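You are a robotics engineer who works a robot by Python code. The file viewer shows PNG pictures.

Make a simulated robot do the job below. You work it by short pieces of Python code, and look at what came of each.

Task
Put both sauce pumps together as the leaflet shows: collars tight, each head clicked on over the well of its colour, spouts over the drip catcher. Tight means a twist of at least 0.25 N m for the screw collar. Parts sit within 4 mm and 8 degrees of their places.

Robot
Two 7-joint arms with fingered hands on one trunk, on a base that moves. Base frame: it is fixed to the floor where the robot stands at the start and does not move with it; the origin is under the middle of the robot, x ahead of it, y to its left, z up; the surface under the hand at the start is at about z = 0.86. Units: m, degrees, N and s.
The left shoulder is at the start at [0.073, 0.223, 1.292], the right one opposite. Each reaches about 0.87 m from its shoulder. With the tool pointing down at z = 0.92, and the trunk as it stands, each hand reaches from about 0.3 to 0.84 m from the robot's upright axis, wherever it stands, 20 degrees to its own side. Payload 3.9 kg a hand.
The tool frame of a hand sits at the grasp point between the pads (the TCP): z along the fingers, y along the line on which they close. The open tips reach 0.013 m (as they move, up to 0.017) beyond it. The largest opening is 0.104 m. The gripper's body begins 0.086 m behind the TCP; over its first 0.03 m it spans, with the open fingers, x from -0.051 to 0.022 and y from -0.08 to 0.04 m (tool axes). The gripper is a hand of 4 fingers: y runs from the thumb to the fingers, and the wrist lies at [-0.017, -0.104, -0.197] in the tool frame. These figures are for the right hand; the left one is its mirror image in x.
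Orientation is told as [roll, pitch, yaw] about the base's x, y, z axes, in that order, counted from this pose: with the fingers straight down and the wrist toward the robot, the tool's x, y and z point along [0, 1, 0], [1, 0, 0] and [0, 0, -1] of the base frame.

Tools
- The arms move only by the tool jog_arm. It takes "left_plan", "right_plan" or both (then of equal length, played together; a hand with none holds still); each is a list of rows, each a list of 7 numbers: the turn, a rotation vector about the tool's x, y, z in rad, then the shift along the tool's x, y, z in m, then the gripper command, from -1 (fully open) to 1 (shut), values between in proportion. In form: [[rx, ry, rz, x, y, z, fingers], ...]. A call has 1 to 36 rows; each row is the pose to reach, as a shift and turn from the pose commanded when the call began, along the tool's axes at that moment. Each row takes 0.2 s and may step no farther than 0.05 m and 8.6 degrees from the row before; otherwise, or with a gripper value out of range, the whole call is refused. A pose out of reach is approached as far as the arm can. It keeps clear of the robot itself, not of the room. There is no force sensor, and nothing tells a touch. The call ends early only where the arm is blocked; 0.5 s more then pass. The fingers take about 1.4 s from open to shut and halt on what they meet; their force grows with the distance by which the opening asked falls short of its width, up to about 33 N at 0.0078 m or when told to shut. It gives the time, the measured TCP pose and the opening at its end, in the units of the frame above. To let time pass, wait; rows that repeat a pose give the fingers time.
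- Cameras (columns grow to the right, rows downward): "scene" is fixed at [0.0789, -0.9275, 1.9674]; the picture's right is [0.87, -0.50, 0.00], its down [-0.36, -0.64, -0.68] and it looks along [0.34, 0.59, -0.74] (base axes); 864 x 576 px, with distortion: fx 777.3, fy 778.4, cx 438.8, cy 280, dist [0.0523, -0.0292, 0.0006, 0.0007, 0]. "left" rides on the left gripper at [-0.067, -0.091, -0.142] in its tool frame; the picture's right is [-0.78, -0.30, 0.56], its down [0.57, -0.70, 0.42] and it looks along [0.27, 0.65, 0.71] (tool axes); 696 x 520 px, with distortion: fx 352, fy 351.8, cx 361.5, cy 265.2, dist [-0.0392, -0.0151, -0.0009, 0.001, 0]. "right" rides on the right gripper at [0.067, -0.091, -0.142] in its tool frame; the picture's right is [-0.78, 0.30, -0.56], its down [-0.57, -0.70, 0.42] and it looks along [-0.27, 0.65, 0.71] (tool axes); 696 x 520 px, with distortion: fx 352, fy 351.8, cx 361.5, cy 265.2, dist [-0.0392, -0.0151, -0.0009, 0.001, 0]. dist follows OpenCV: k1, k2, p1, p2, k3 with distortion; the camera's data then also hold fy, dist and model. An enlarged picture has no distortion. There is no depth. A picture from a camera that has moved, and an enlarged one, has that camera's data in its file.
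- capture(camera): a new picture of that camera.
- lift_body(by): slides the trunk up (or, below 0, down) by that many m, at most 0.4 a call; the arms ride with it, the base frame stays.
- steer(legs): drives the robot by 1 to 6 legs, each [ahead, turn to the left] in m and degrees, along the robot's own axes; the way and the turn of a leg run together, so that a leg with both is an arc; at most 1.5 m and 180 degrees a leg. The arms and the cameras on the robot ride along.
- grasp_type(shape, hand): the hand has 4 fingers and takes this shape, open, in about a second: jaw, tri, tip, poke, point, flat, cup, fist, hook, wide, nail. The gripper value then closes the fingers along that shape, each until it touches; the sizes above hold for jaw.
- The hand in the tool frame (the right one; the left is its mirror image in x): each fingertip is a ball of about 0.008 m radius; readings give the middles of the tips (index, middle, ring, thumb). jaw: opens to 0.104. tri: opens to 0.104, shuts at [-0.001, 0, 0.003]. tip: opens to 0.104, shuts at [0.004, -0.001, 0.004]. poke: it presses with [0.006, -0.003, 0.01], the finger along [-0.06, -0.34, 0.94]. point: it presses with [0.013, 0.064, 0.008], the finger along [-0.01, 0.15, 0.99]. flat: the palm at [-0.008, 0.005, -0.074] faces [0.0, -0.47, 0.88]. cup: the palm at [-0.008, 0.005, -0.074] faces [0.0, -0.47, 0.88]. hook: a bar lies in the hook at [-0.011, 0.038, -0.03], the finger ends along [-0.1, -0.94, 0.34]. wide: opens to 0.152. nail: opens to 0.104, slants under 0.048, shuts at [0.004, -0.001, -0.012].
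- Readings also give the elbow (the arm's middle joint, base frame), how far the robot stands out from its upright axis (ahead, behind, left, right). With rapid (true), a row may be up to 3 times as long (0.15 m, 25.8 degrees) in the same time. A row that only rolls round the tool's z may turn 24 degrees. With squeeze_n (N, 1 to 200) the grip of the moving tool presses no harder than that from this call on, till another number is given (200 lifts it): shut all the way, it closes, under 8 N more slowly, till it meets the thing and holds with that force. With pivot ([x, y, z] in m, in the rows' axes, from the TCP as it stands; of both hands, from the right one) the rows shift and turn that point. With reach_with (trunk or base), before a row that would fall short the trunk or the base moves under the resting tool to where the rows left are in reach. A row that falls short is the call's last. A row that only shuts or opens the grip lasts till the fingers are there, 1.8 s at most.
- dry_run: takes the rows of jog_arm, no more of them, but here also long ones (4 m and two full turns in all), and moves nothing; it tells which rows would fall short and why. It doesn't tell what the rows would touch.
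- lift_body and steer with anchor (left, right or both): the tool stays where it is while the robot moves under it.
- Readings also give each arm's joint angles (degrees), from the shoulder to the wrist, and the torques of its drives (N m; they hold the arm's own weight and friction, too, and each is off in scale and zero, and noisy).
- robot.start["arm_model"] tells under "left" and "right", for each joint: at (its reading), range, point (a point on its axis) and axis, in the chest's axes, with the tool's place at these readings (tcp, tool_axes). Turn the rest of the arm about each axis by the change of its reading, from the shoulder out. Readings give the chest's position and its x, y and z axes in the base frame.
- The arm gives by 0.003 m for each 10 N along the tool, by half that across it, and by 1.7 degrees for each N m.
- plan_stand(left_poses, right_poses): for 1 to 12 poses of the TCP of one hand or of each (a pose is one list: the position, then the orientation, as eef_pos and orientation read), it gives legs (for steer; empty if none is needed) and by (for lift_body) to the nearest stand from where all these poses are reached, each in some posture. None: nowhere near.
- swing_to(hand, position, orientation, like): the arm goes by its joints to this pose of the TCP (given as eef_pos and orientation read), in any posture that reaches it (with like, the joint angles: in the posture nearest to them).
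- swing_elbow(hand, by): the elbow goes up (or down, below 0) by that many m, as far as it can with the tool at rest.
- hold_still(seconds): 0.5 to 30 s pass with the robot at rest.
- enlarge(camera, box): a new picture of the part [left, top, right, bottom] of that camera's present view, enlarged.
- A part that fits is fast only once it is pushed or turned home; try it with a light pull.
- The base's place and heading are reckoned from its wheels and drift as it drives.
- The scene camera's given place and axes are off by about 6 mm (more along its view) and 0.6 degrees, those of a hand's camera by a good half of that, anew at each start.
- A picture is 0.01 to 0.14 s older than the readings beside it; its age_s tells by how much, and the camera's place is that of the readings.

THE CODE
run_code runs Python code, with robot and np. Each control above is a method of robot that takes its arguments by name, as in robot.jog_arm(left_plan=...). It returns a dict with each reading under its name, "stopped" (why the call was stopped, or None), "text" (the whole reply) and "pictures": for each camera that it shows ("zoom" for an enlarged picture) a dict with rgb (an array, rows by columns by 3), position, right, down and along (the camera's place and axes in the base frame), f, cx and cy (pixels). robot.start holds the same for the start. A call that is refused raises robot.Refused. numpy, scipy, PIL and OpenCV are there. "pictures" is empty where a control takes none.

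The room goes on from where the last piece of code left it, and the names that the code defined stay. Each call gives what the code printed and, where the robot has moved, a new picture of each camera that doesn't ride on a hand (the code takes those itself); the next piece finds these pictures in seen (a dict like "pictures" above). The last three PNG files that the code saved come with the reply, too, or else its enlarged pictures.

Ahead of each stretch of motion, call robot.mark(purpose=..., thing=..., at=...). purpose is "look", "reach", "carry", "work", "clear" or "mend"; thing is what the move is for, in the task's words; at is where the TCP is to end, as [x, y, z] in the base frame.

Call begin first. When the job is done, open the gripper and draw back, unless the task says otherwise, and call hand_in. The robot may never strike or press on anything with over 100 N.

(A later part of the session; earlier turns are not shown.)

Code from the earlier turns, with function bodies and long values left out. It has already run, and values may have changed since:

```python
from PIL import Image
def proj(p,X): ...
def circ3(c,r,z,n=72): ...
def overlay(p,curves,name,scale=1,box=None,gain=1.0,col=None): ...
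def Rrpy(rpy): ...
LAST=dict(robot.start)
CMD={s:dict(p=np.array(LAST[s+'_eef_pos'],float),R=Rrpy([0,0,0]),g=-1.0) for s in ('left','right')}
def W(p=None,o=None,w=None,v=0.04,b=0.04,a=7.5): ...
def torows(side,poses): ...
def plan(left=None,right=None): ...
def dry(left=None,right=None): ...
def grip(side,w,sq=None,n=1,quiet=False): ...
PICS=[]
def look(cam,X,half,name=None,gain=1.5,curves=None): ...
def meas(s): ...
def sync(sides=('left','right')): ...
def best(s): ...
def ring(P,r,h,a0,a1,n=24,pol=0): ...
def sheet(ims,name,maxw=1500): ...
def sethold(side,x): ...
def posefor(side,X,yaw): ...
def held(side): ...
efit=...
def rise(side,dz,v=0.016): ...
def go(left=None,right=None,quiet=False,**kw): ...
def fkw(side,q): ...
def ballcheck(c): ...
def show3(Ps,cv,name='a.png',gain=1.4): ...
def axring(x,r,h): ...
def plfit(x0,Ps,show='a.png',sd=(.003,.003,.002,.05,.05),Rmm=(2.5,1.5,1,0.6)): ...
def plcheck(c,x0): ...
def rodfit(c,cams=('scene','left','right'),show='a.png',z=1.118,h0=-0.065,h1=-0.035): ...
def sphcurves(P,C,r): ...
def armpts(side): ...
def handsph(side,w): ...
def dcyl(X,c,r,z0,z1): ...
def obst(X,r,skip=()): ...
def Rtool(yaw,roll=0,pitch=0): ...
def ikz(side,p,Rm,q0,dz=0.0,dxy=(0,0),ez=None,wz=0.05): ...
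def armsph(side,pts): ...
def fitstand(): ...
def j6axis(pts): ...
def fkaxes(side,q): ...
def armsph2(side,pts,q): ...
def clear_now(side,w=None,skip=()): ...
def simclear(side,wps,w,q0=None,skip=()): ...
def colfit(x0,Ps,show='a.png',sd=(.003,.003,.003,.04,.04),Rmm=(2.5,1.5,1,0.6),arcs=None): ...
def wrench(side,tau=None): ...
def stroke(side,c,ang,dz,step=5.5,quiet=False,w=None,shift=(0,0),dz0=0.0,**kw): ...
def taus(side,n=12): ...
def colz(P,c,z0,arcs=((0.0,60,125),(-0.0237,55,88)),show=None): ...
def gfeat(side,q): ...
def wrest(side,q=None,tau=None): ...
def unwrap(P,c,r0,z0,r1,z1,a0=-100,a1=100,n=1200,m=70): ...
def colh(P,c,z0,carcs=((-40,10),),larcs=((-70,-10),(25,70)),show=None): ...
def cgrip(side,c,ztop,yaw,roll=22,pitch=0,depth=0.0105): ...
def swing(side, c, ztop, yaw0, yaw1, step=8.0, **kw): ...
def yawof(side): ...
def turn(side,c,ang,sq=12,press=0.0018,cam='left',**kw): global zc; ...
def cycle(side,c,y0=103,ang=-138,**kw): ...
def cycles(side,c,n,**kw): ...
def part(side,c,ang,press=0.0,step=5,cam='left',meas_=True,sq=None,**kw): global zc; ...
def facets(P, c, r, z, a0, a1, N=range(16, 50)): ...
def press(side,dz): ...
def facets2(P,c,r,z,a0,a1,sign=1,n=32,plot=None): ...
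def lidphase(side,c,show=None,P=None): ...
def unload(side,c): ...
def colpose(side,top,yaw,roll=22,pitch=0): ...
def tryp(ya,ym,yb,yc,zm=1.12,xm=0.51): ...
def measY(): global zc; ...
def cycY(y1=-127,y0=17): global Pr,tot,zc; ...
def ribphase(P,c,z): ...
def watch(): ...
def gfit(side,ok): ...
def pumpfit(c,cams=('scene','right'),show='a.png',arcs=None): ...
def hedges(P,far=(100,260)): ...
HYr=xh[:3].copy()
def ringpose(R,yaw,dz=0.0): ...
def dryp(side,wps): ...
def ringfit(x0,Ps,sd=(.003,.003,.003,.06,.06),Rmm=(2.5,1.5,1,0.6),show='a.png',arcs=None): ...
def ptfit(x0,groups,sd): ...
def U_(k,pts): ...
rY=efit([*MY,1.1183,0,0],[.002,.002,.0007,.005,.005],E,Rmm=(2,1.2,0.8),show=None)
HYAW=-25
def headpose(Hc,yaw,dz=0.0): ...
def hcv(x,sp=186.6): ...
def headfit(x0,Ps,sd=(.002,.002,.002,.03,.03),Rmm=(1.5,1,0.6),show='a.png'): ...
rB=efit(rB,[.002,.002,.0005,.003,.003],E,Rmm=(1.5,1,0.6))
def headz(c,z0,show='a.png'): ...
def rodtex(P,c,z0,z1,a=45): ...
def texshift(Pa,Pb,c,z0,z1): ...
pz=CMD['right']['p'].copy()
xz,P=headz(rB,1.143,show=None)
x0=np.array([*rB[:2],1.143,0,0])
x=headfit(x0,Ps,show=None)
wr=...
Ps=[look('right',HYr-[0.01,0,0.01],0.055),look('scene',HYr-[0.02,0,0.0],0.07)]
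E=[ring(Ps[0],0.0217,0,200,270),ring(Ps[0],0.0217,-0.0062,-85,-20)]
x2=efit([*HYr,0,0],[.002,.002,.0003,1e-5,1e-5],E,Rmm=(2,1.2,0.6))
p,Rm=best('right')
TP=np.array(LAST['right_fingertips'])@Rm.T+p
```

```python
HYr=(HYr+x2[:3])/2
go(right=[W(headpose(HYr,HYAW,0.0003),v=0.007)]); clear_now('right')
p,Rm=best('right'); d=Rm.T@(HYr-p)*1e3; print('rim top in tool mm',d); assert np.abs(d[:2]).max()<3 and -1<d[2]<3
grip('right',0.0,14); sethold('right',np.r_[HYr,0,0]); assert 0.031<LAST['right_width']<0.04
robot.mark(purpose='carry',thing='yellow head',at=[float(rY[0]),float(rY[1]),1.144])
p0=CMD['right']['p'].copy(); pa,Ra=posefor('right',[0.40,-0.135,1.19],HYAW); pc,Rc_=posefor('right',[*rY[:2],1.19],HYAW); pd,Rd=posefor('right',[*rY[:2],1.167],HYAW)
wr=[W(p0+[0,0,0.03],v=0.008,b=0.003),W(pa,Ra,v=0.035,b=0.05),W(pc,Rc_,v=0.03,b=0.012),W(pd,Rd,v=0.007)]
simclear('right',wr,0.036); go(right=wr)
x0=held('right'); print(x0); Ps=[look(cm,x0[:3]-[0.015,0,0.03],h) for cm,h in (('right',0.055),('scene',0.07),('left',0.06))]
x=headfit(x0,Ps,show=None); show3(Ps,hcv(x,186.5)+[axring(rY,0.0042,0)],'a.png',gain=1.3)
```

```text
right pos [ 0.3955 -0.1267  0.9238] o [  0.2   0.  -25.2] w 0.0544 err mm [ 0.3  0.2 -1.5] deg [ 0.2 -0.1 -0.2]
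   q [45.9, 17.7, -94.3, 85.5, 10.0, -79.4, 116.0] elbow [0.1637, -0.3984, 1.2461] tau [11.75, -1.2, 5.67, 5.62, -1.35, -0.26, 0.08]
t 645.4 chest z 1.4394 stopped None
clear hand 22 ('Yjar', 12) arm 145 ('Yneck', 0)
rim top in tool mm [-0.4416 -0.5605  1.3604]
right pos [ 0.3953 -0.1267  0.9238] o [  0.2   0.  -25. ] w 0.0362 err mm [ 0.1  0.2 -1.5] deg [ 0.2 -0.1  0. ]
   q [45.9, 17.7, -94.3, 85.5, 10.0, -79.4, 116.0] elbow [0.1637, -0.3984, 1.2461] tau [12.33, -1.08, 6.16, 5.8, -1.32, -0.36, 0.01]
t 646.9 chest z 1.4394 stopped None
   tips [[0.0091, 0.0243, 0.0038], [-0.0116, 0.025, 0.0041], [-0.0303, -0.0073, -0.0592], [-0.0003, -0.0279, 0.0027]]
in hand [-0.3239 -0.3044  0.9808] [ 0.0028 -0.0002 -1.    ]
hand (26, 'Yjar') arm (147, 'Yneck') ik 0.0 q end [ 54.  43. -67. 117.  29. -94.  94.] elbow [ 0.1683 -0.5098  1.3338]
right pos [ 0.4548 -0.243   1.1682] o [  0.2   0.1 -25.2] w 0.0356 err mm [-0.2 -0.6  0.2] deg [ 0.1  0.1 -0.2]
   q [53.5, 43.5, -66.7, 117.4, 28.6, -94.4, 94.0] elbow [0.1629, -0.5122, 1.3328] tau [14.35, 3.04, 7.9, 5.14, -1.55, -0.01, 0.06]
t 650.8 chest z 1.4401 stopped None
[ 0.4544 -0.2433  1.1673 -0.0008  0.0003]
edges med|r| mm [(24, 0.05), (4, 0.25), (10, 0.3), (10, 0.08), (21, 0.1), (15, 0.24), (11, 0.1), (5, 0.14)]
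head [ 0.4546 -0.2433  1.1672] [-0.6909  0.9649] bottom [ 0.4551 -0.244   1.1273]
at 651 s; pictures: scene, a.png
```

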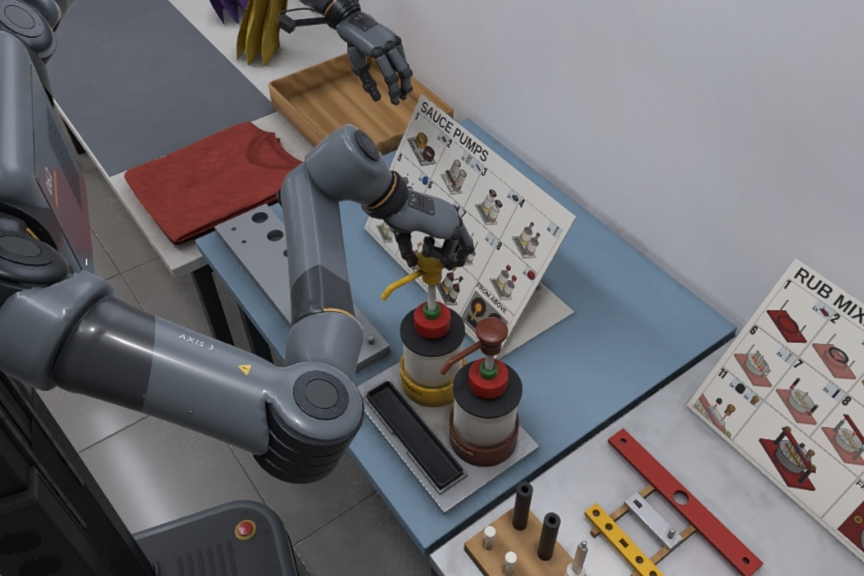

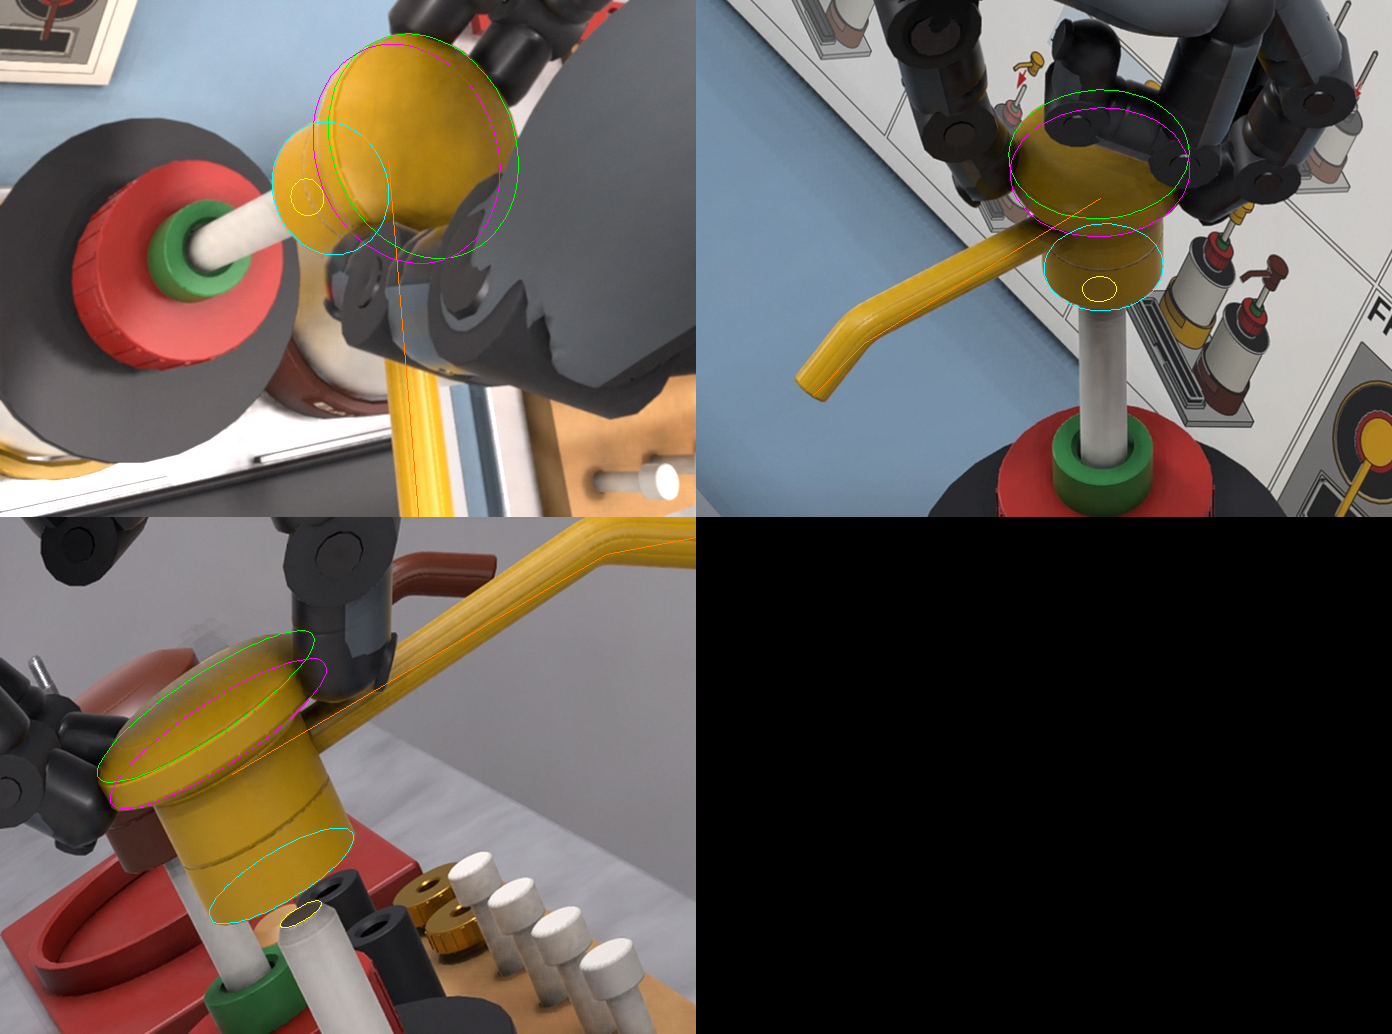

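```python
p=CMD['right']['p']+[-0.0003,0.0011,0]
go(right=[W(p+[0,0,-0.005],v=0.003,b=0.001),W(p+[0,0,-0.018],v=0.0035)],squeeze_n=30); w=wrest('right'); TIP0=np.array(LAST['right_fingertips'])
xz,P=headz(rY,x[2]-0.017)
```

```text
right pos [ 0.4544 -0.2423  1.1519] o [  0.2  -0.1 -25. ] w 0.0312 err mm [-0.3 -1.   1.9] deg [-0.  -0.1  0. ]
   q [52.3, 42.9, -68.1, 116.1, 26.5, -92.7, 94.5] elbow [0.1617, -0.5104, 1.3254] tau [12.18, 3.18, 6.55, 4.54, -0.87, -0.04, 0.0]
t 652.5 chest z 1.4403 stopped None
hand exerts F [-0.   0.3 -3.7] M [-0.01 -0.01 -0.01] sd [0.96 0.66 0.71 0.13 0.13 0.09] res [-1.77 -0.25 -1.42 -0.5   0.57  0.02 -0.02]
edges med|r| mm [(24, 0.08), (9, 0.26), (16, 0.06)]
rim top [ 0.4548 -0.2425  1.1509] tilt -0.32014267746689873 rod in socket mm 7.1
at 653 s; pictures: scene, a.png
```

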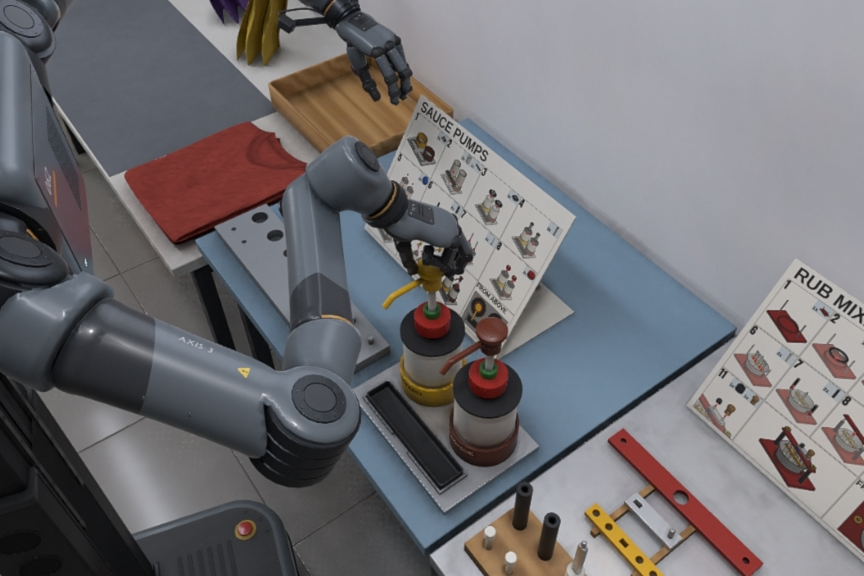

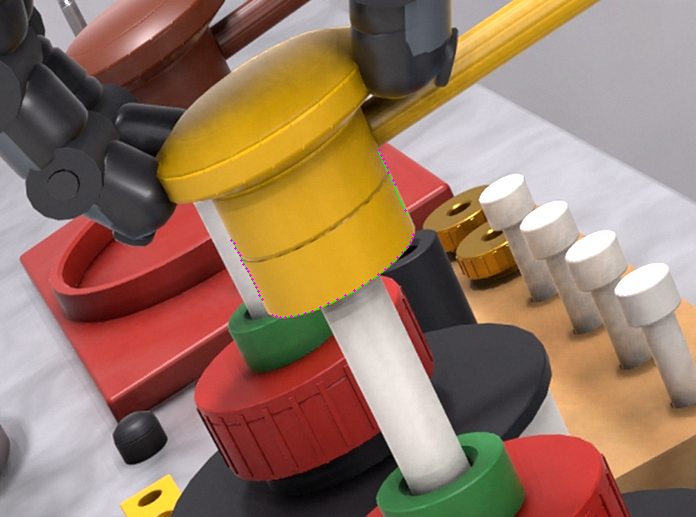

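```python
robot.mark(purpose='work',thing='yellow head',at=list(map(float,meas('right')[0]-[0,0,0.008])))
go(right=[W(CMD['right']['p']+[0,0.0004,-0.0165],v=0.0025)],free=False); w=wrest('right'); print(np.round((np.array(LAST['right_fingertips'])-TIP0)[[0,1,3]]*1e3,1).tolist())
xz,P=headz(rY,1.1432)
```

```text
right pos [ 0.4558 -0.24    1.1444] o [  0.5  -0.6 -25.1] w 0.0313 err mm [ 1.   0.9 10.9] deg [ 0.  -0.7 -0. ]
   q [52.3, 42.6, -69.6, 114.9, 25.4, -91.2, 95.3] elbow [0.1631, -0.5062, 1.3223] tau [6.53, 3.03, 1.19, 2.02, 1.25, 0.37, -0.02]
t 654.5 chest z 1.4402 stopped None
hand exerts F [  2.9   1.6 -19.1] M [ 0.03  0.03 -0.03] sd [0.97 0.66 0.72 0.13 0.13 0.09] res [-7.48 -0.37 -6.82 -3.02  2.73  0.44 -0.04]
[[0.0, 0.0, 0.0], [0.0, 0.0, 0.0], [0.0, 0.0, 0.0]]
edges med|r| mm [(24, 0.04), (7, 0.26), (13, 0.16)]
rim top [ 0.4551 -0.2425  1.1434] tilt -0.66060816136166 rod in socket mm 14.6
at 655 s; pictures: scene, a.png
```

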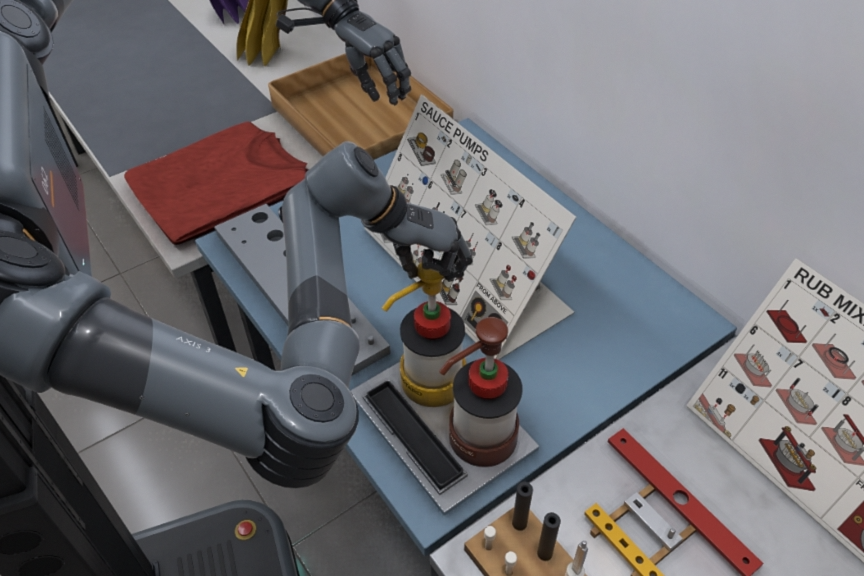

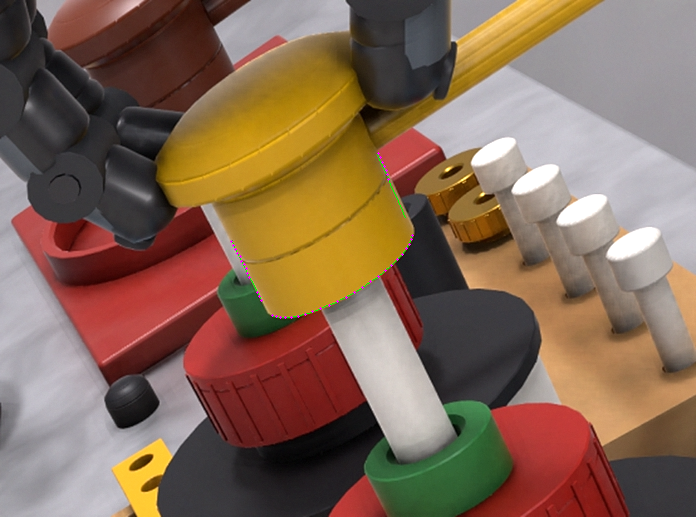

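```python
go(right=[W(CMD['right']['p']+[0,-0.0003,0.031],v=0.004)],free=False); wrest('right')
xz,P=headz(rY,1.163,show=None); overlay(P,[axring(rY,0.0042,0)],'a.png',gain=1.5)
```

```text
right pos [ 0.4551 -0.2415  1.1626] o [  0.1  -0.1 -25.2] w 0.0302 err mm [ 0.3 -0.3 -1.9] deg [-0.1 -0.1 -0.2]
   q [53.2, 43.1, -67.3, 116.8, 28.0, -93.9, 94.2] elbow [0.166, -0.5067, 1.332] tau [14.91, 3.55, 8.41, 5.11, -1.44, -0.06, 0.0]
t 656.8 chest z 1.4397 stopped None
hand exerts F [-0.4 -0.   1.4] M [0.03 0.08 0.03] sd [0.96 0.66 0.7  0.13 0.13 0.09] res [ 0.91  0.07  0.41  0.19 -0.01 -0.   -0.02]
edges med|r| mm [(24, 0.03), (8, 0.16), (16, 0.07)]
rim top [ 0.4555 -0.2425  1.1618] tilt -0.2243707414335711 rod in socket mm -3.8
at 657 s; pictures: scene, a.png
```

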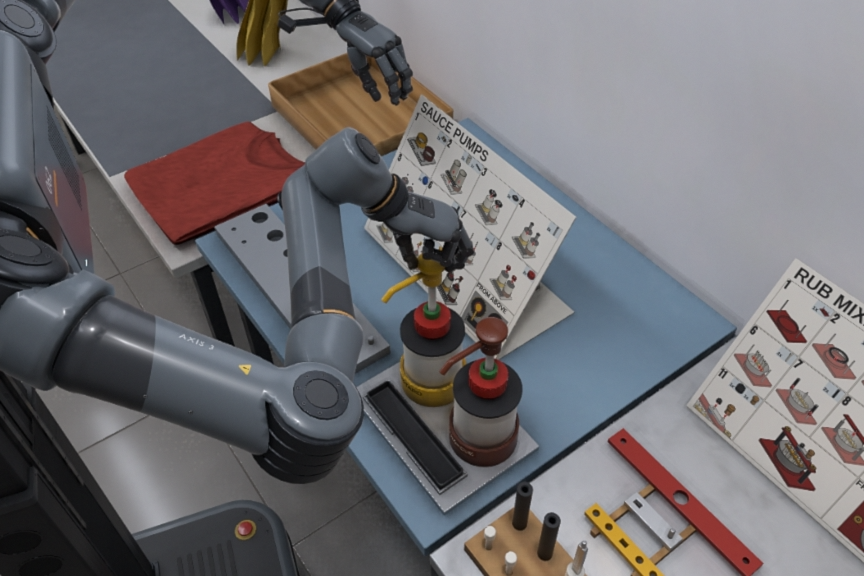

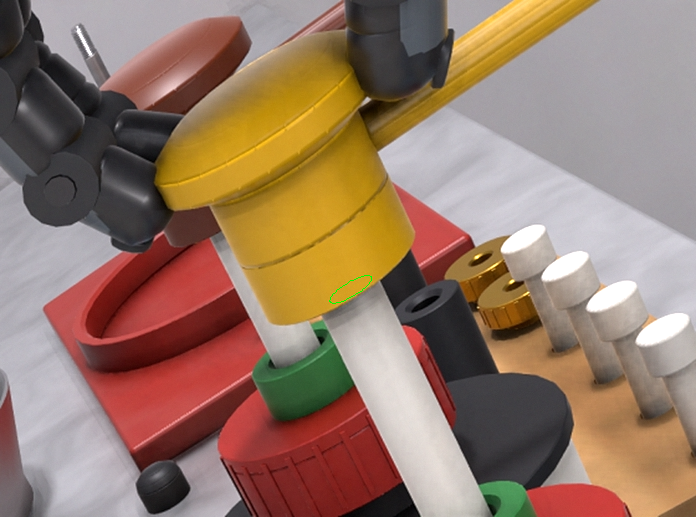

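```python
Pold=[P_ for P_ in PICS if P_['cam']=='left' and abs(P_['t']-650.8)<0.1 and P_['f']>1000][-1]
ims=[]
for Q in (Pold,P):
    u,v=proj(Q,np.array([*rY[:2],1.114])); b=(int(u-85),int(v-65),int(u+85),int(v+65)); overlay(Q,[axring(rY,0.006,-0.003)],'tmp.bmp',scale=4,box=b,gain=1.2); ims.append(Image.open('tmp.bmp').copy())
sheet(ims,'a.png')
```

```text
at 657 s; pictures: a.png
```

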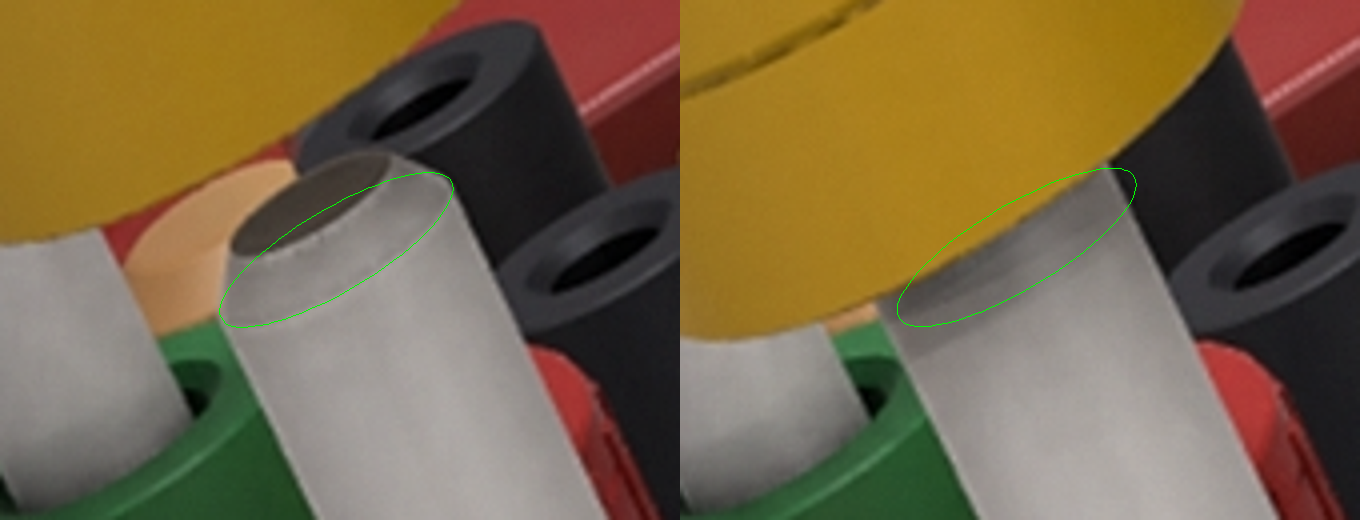

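```python
pz=CMD['right']['p'].copy()
go(right=[W(pz+[-0.0003,0,-0.016],v=0.006,b=0.002),W(pz+[-0.0003,0,-0.0235],v=0.003)],free=False); wrest('right'); xz,P=headz(rY,1.143,show=None)
robot.mark(purpose='clear',thing='yellow head',at=list(map(float,CMD['right']['p']+[0,0,0.06])))
grip('right',0.062)
x0=np.array([*rY[:2],1.143,0,0]); Ps=[look(cm,x0[:3]-[0.02,0,0.03],h) for cm,h in (('right',0.055),('scene',0.07),('left',0.07))]
x=headfit(x0,Ps,show=None); show3(Ps,hcv(x,186.5),'a.png',gain=1.3)
```

```text
right pos [ 0.455  -0.2427  1.1448] o [  0.3  -0.2 -25.1] w 0.0302 err mm [ 0.6 -1.5  3.8] deg [ 0.  -0.3 -0. ]
   q [51.7, 42.6, -68.8, 115.3, 25.5, -91.8, 94.7] elbow [0.161, -0.5084, 1.3232] tau [11.09, 3.99, 5.66, 4.33, -0.53, -0.02, -0.02]
t 658.4 chest z 1.44 stopped None
hand exerts F [ 0.3 -0.3 -6.2] M [ 0.08 -0.02  0.04] sd [0.97 0.66 0.72 0.13 0.13 0.09] res [-2.84  0.6  -2.28 -0.8   0.92  0.04 -0.04]
edges med|r| mm [(24, 0.06), (16, 0.17), (10, 0.2)]
rim top [ 0.4553 -0.2425  1.1434] tilt 0.8427142398456852 rod in socket mm 14.6
right pos [ 0.4544 -0.2409  1.1397] o [  0.2   0.  -25.1] w 0.0618 err mm [-0.1  0.3 -1.3] deg [ 0.  -0.  -0.1]
   q [51.5, 42.5, -69.1, 115.1, 25.4, -91.6, 94.8] elbow [0.1622, -0.5086, 1.3199] tau [14.18, 2.96, 7.78, 5.12, -1.38, -0.1, 0.05]
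t 660.0 chest z 1.4397 stopped None
   tips [[0.0101, 0.0387, 0.0039], [-0.0115, 0.0385, 0.0037], [-0.0299, -0.0067, -0.0535], [0.0005, -0.0405, 0.0034]]
edges med|r| mm [(24, 0.12), (6, 0.26), (23, 0.21), (8, 0.08), (24, 0.11), (5, 0.36), (16, 0.12), (4, 0.06)]
head [ 0.4541 -0.2428  1.1435] [-0.8925  0.4878] bottom [ 0.4548 -0.2431  1.1035]
at 660 s; pictures: scene, a.png
```

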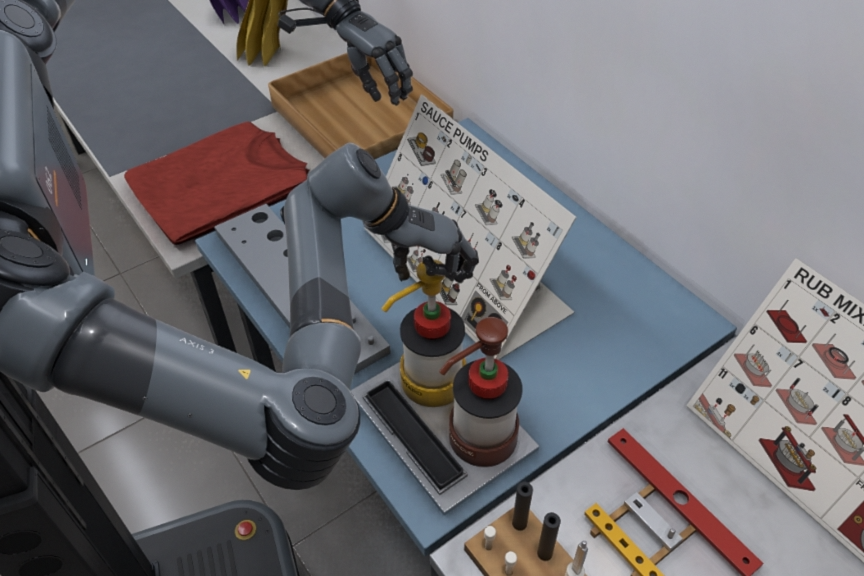

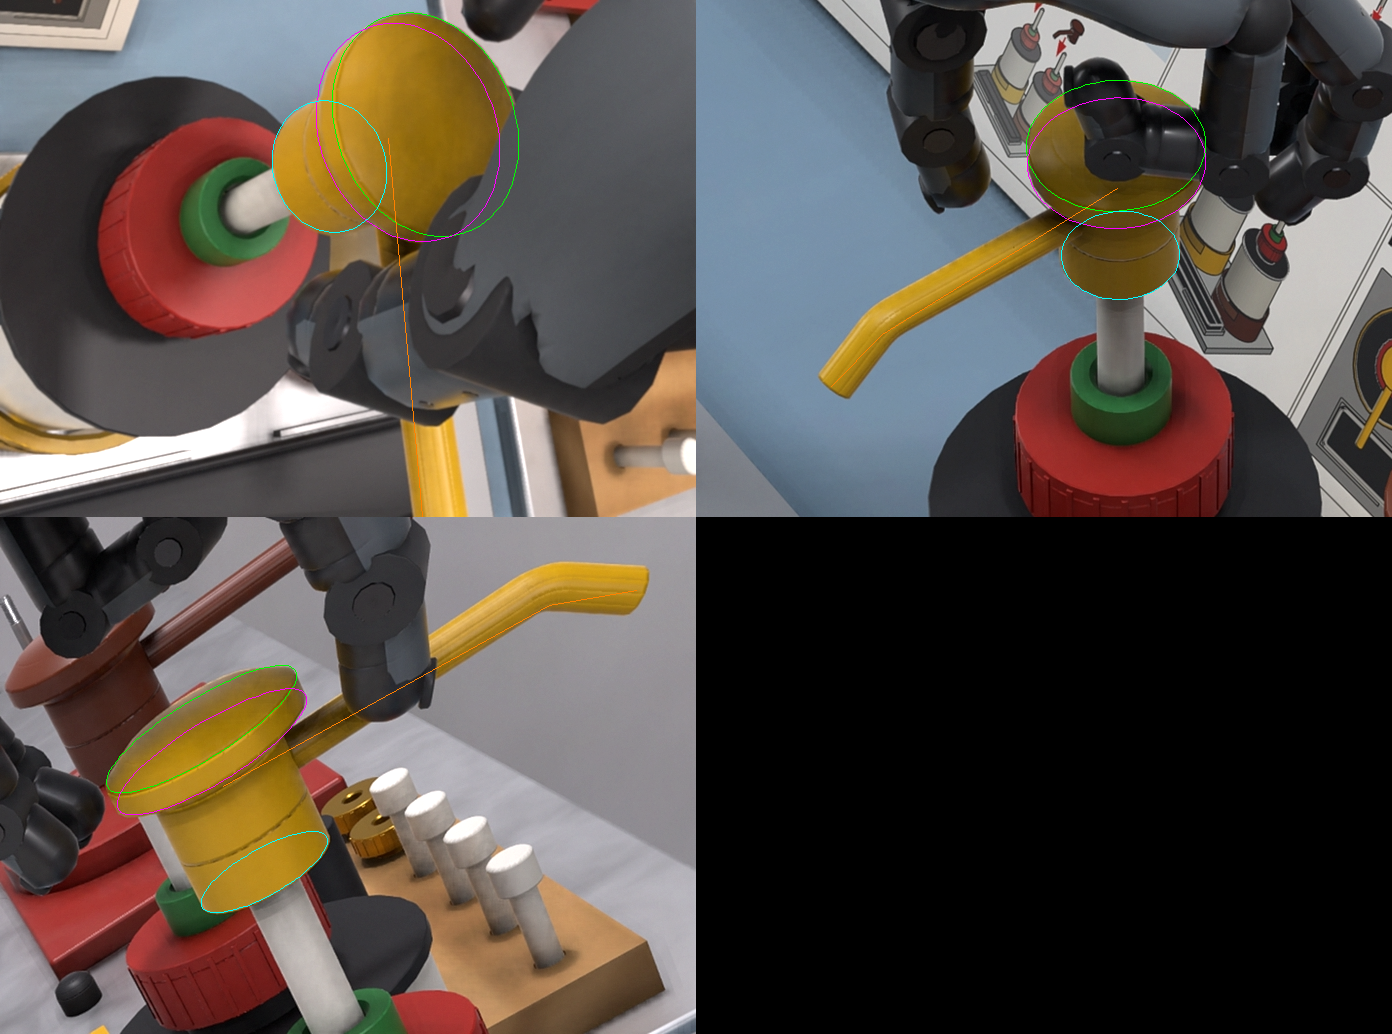

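```python
rise('right',0.06,0.014)
robot.mark(purpose='clear',thing='sauce pumps',at=[0.28,-0.5,1.2])
wr=[W([0.36,-0.36,1.225],[0,-10,-5],w=0.104,v=0.04,b=0.06),W([0.28,-0.50,1.20],[0,-22,10],v=0.035)]
wl=[W([0.50,0.13,1.22],[0,-22,-70],w=0.104,v=0.02)]
simclear('right',wr,0.104); dry(left=wl,right=wr); go(left=wl,right=wr)
P1=look('scene',[0.43,-0.31,1.0],0.19,'a.png',gain=1.3)
P2=look('right',[0.43,-0.31,1.02],0.19,'b.png',gain=1.2)
P3=look('left',[0.43,-0.31,1.02],0.19,'c.png',gain=1.3)
```

```text
hand (85, 'Yrod') arm (247, 'Yrod') ik 12.9 q end [  14.  -23.   47.  144.   29. -107.  -51.] elbow [ 0.0507 -0.2483  1.178 ]
10 rows: right hand would fall short: row 6, 7, 8, 9, 10 (row 6: the arm would meet the robot's body; short by 0.011 m and 1.0 degrees; another posture of the arm reaches the last pose; with reach_with the robot looks for a place from which the rows are in reach)
left fingertips at the last pose, as now bent (base frame): [[0.503, 0.098, 1.228], [0.522, 0.105, 1.228], [0.522, 0.163, 1.269], [0.493, 0.152, 1.208]]
right fingertips at the last pose, as now bent (base frame): [[0.311, -0.486, 1.21], [0.316, -0.507, 1.21], [0.255, -0.536, 1.246], [0.241, -0.508, 1.181]]
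left pos [0.5252 0.1226 1.2103] o [ -0.3 -21.9 -70. ] w 0.0806 err mm [25.2 -7.4 -9.7] deg [-0.   0.3 -0.1]
   q [43.8, 93.6, -53.4, 97.1, 154.2, -45.6, -75.8] elbow [0.1714, 0.3694, 1.4777] tau [10.51, 14.02, 7.26, -0.51, 0.29, 0.02, -0.25]
right pos [ 0.3424 -0.3915  1.2173] o [  0.3 -12.8  -1.6] w 0.096 err mm [ 62.4 108.5  17.3] deg [ -0.4   9.2 -11.4]
   q [-4.5, -9.0, -6.3, 143.7, -3.0, -90.6, -9.4] elbow [-0.0338, -0.2827, 1.1542] tau [6.67, -1.67, -1.44, 7.58, -0.43, 0.88, 0.12]
t 665.1 chest z 1.44 stopped None
at 667 s; pictures: scene, a.png, b.png, c.png
```

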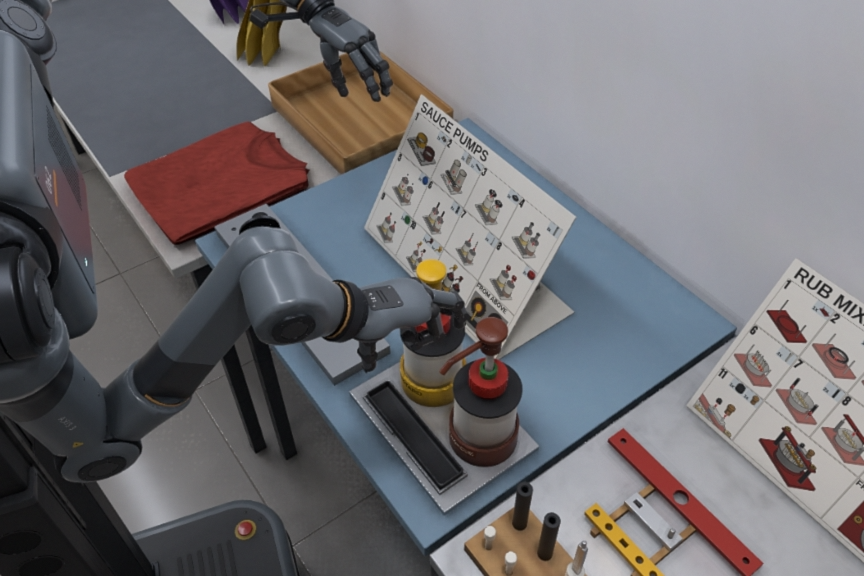

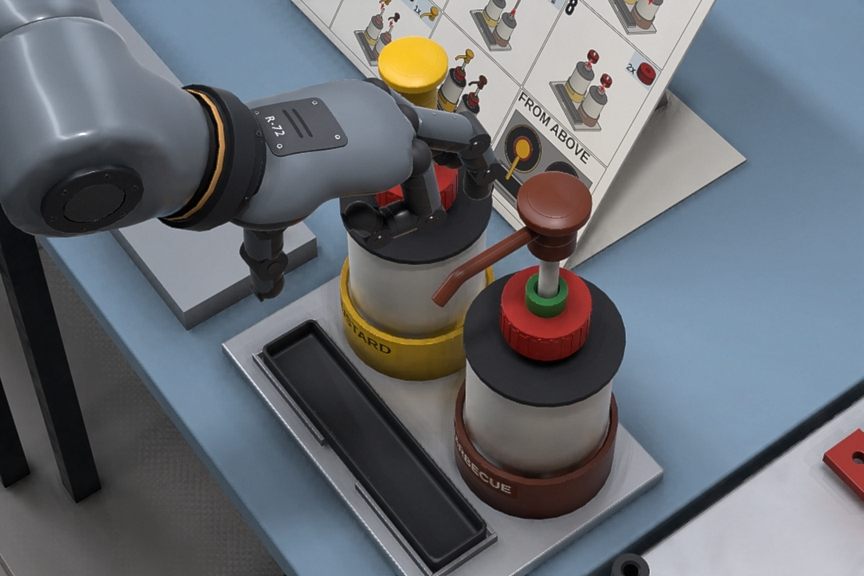

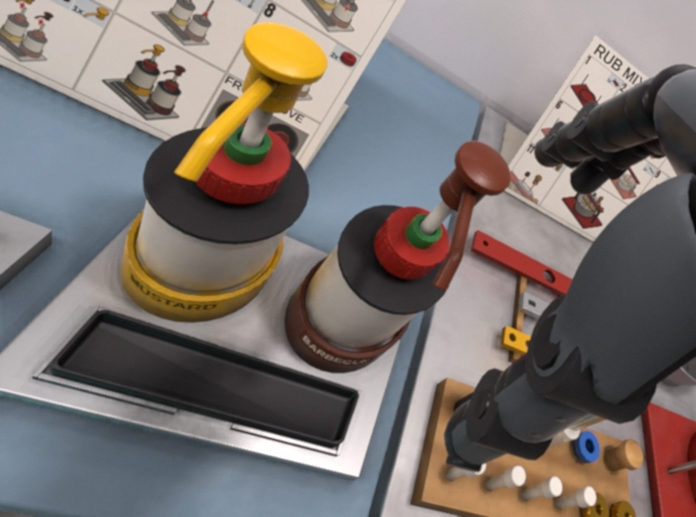

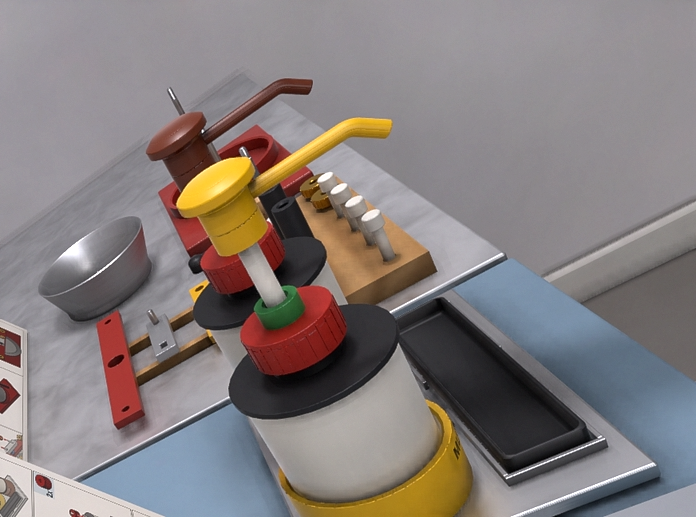

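```python
from PIL import Image
r = robot.capture(camera="scene")
print(r["text"][:2500])
Image.fromarray(r["pictures"]["scene"]["rgb"].astype(np.uint8)).save("final_scene.png")
r2 = robot.capture(camera="right")
Image.fromarray(r2["pictures"]["right"]["rgb"].astype(np.uint8)).save("final_right.png")
r3 = robot.capture(camera="left")
Image.fromarray(r3["pictures"]["left"]["rgb"].astype(np.uint8)).save("final_left.png")
import inspect
```

```text
taken
at 670 s; pictures: final_scene.png, final_right.png, final_left.png
```

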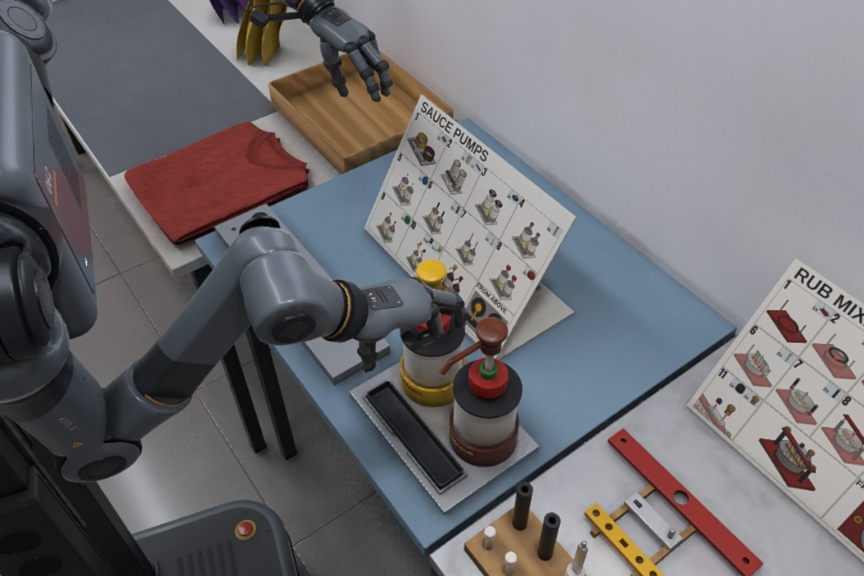

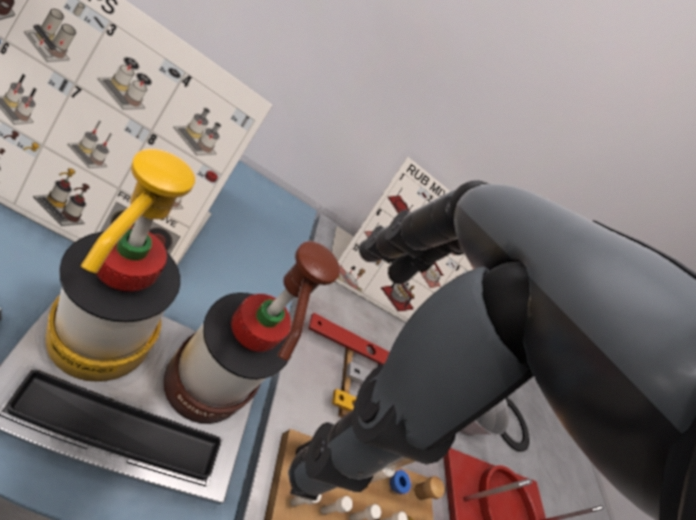

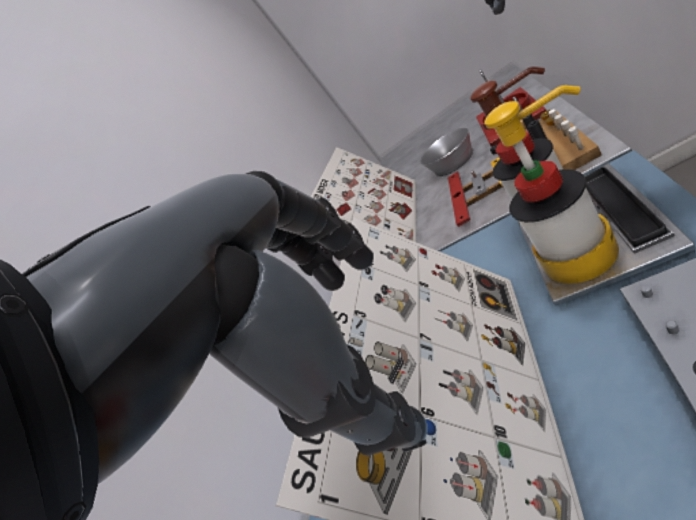

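```python
z = robot.enlarge(camera="left", box=[400,180,600,420])
Image.fromarray(z["pictures"]["zoom"]["rgb"].astype(np.uint8)).save("z1.png")
z = robot.enlarge(camera="scene", box=[330,240,570,520])
Image.fromarray(z["pictures"]["zoom"]["rgb"].astype(np.uint8)).save("z2.png")
z = robot.enlarge(camera="right", box=[0,130,360,510])
Image.fromarray(z["pictures"]["zoom"]["rgb"].astype(np.uint8)).save("z3.png")
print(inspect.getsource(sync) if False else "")
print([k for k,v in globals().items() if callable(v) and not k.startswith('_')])
print({k:(v if k not in ('pictures','text') else None) for k,v in r.items()})
```

```text
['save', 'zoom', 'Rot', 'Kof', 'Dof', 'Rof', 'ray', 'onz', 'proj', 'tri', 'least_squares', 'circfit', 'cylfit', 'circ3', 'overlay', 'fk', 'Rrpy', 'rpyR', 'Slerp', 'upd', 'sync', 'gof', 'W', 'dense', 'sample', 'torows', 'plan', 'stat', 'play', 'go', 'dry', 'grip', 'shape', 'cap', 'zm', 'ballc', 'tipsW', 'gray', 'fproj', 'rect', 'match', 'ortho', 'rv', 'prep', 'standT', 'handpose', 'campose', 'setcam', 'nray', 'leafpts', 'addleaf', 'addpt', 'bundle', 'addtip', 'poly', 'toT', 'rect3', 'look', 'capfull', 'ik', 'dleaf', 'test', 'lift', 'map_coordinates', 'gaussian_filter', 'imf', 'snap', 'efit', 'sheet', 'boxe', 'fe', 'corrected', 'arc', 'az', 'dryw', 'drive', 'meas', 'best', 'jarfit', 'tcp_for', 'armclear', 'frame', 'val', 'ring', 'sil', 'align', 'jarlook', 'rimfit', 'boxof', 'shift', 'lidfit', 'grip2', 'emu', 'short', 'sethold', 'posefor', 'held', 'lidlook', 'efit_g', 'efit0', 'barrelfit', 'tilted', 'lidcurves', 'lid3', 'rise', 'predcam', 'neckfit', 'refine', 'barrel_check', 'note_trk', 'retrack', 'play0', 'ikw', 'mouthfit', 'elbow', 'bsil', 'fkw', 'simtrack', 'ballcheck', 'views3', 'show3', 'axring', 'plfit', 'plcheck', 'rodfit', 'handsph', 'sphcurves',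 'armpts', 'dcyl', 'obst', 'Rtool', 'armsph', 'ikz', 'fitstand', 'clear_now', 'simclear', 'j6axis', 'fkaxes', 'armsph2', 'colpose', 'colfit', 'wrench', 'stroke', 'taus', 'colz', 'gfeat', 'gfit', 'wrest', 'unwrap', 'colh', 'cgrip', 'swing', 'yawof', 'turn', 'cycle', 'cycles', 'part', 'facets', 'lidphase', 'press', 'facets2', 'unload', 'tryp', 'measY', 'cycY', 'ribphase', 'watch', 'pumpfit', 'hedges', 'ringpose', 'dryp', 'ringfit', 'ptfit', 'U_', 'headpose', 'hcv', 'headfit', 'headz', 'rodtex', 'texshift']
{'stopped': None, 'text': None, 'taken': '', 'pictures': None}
at 673 s; pictures: z1.png, z2.png, z3.png
```

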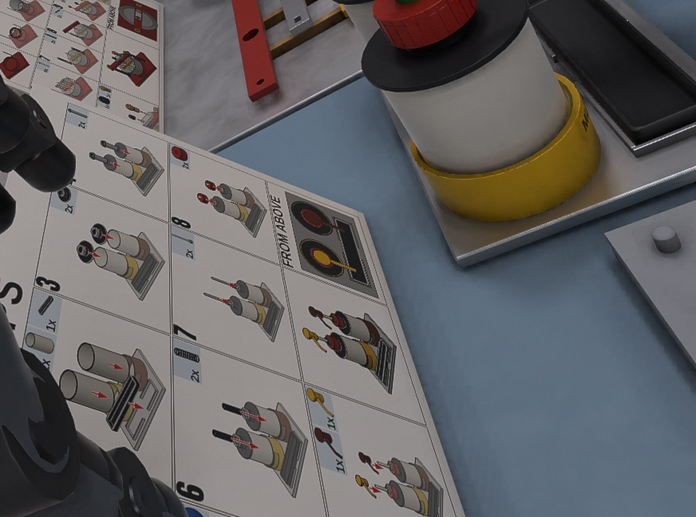

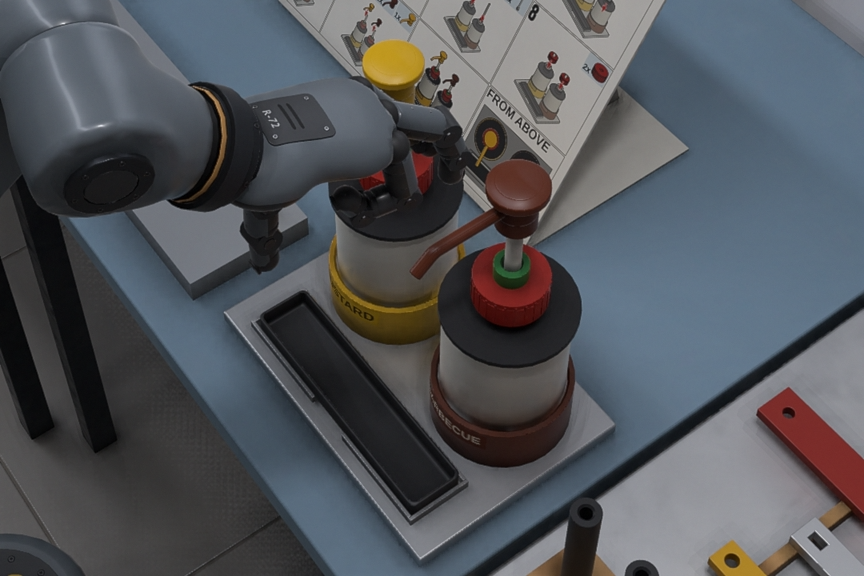

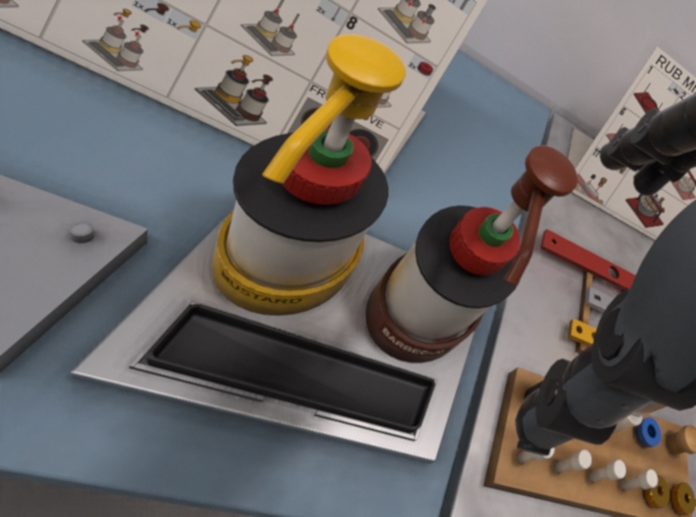

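```python
import dis
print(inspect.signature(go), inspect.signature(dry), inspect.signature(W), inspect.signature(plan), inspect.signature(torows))
sync()
print(CMD)
Rr = Rrpy([0,-13,-2]) if False else None
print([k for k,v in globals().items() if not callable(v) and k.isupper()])
```

```text
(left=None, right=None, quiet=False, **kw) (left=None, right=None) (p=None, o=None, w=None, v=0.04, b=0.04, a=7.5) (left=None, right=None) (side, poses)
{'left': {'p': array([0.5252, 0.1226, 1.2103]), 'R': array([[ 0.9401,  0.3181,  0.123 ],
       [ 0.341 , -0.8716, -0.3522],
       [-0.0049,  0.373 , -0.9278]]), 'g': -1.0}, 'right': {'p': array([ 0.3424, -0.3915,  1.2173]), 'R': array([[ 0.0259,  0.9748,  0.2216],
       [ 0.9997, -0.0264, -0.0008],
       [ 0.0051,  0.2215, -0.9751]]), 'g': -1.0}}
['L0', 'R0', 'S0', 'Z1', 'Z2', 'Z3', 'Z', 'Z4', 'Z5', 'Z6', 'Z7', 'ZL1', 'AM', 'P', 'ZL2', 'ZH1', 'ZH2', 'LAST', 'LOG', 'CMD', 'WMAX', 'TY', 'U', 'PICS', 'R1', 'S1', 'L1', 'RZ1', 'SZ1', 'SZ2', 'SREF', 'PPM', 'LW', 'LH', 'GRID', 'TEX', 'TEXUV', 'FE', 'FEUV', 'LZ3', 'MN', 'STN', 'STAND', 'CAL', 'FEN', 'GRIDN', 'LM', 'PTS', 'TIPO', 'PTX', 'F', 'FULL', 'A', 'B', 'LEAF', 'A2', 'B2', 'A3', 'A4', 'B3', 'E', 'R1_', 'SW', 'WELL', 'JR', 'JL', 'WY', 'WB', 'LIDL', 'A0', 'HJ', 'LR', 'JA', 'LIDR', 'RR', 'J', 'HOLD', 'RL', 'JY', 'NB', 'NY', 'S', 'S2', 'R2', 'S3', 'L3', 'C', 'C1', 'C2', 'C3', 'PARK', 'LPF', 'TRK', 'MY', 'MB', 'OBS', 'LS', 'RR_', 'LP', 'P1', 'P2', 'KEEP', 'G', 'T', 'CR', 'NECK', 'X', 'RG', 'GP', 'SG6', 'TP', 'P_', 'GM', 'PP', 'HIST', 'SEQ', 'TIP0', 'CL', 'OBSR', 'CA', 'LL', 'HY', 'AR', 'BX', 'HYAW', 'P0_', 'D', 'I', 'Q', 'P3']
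at 673 s; pictures: none, as the robot has not moved
```

```python
Rc = CMD['right']['R']
def rows_for(d, n=3):
    dl = Rc.T @ np.array(d)
    return [[0,0,0,*(dl*(k+1)/n).tolist(), -1.0] for k in range(n)]
for d in ([0,0,0.07],[0.01,-0.04,0.07],[0.02,-0.06,0.06]):
    rr = robot.dry_run(right_plan=rows_for(d))
    print(d, rr['text'][:600])
```

```text
[0, 0, 0.07] right hand would fall short: row 1, 2, 3 (row 1: the arm would meet the robot's body; short by 0.022 m and 0.0 degrees; another posture of the arm reaches the last pose; with reach_with the robot looks for a place from which the rows are in reach)
right fingertips at the last pose, as now bent (base frame): [[0.398, -0.385, 1.297], [0.398, -0.408, 1.296], [0.32, -0.425, 1.338], [0.281, -0.392, 1.273]]
[0.01, -0.04, 0.07] right hand would fall short: row 1, 2, 3 (row 1: the arm would meet the robot's body; short by 0.021 m and 0.0 degrees; another posture of the arm reaches the last pose; with reach_with the robot looks for a place from which the rows are in reach)
right fingertips at the last pose, as now bent (base frame): [[0.408, -0.426, 1.297], [0.408, -0.449, 1.296], [0.329, -0.465, 1.338], [0.291, -0.432, 1.273]]
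[0.02, -0.06, 0.06] every row is in reach
right fingertips at the last pose, as now bent (base frame): [[0.418, -0.446, 1.287], [0.418, -0.469, 1.286], [0.339, -0.485, 1.328], [0.301, -0.452, 1.263]]
at 675 s; pictures: scene
```

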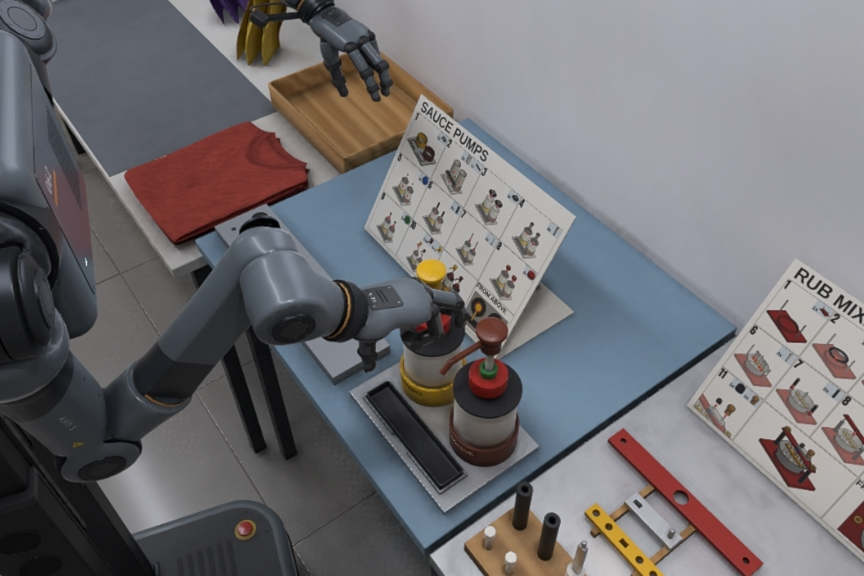

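```python
d = np.array([0.02,-0.06,0.06])
robot.mark(purpose="clear", thing="brown head", at=(CMD['right']['p']+d).round(3).tolist())
rr = robot.jog_arm(right_plan=rows_for(d,3))
print(rr['stopped']); print(rr['text'][:1500])
z = robot.enlarge(camera="scene", box=[330,240,570,520])
Image.fromarray(z["pictures"]["zoom"]["rgb"].astype(np.uint8)).save("z2.png")
r2 = robot.capture(camera="right")
Image.fromarray(r2["pictures"]["right"]["rgb"].astype(np.uint8)).save("final_right.png")
```

```text
None
t: 677.2
left_eef_pos: [0.5271, 0.1195, 1.2101]
left_orientation: [-0.3, -21.9, -70.4]
left_width: 0.0806
left_shape: tri
left_fingertips: [[-0.0119, 0.0473, 0.0044], [0.0107, 0.0472, 0.0031], [0.0294, -0.0071, -0.0539], [-0.0001, -0.0493, 0.0033]]
left_joint angles: [43.8, 93.6, -53.4, 97.1, 154.2, -45.7, -75.8]
left_joint torques: [10.83, 14.22, 7.03, -0.36, 0.25, 0.07, -0.2]
left_elbow: [0.1691, 0.368, 1.4746]
right_eef_pos: [0.3606, -0.4557, 1.2754]
right_orientation: [0.3, -12.8, -2.1]
right_width: 0.096
right_shape: tri
right_fingertips: [[0.0124, 0.0584, 0.0029], [-0.0105, 0.0598, 0.0039], [-0.0299, -0.0067, -0.0535], [0.0004, -0.0601, 0.0016]]
right_joint angles: [8.3, 12.4, 7.2, 141.1, 18.9, -99.0, 2.7]
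right_joint torques: [8.51, 3.82, 1.27, 7.48, -0.41, 0.72, 0.0]
right_elbow: [0.0147, -0.4034, 1.1656]
right joints allow a turn about the tool's z of: [80.0, -230.0]
trunk travel left (down, up): [-0.893, 0.047]
robot x, y, heading: [-0.0743, -0.0997, -10.1]
stands out: [0.605, 0.242, 0.565, 0.355]
chest position: [-0.0779, -0.0975, 1.4395]
chest axes: [[0.9845, -0.1755, -0.0001], [0.1755, 0.9845, -0.0002], [0.0002, 0.0001, 1.0]]
at 678 s; pictures: scene, z2.png, final_right.png
```

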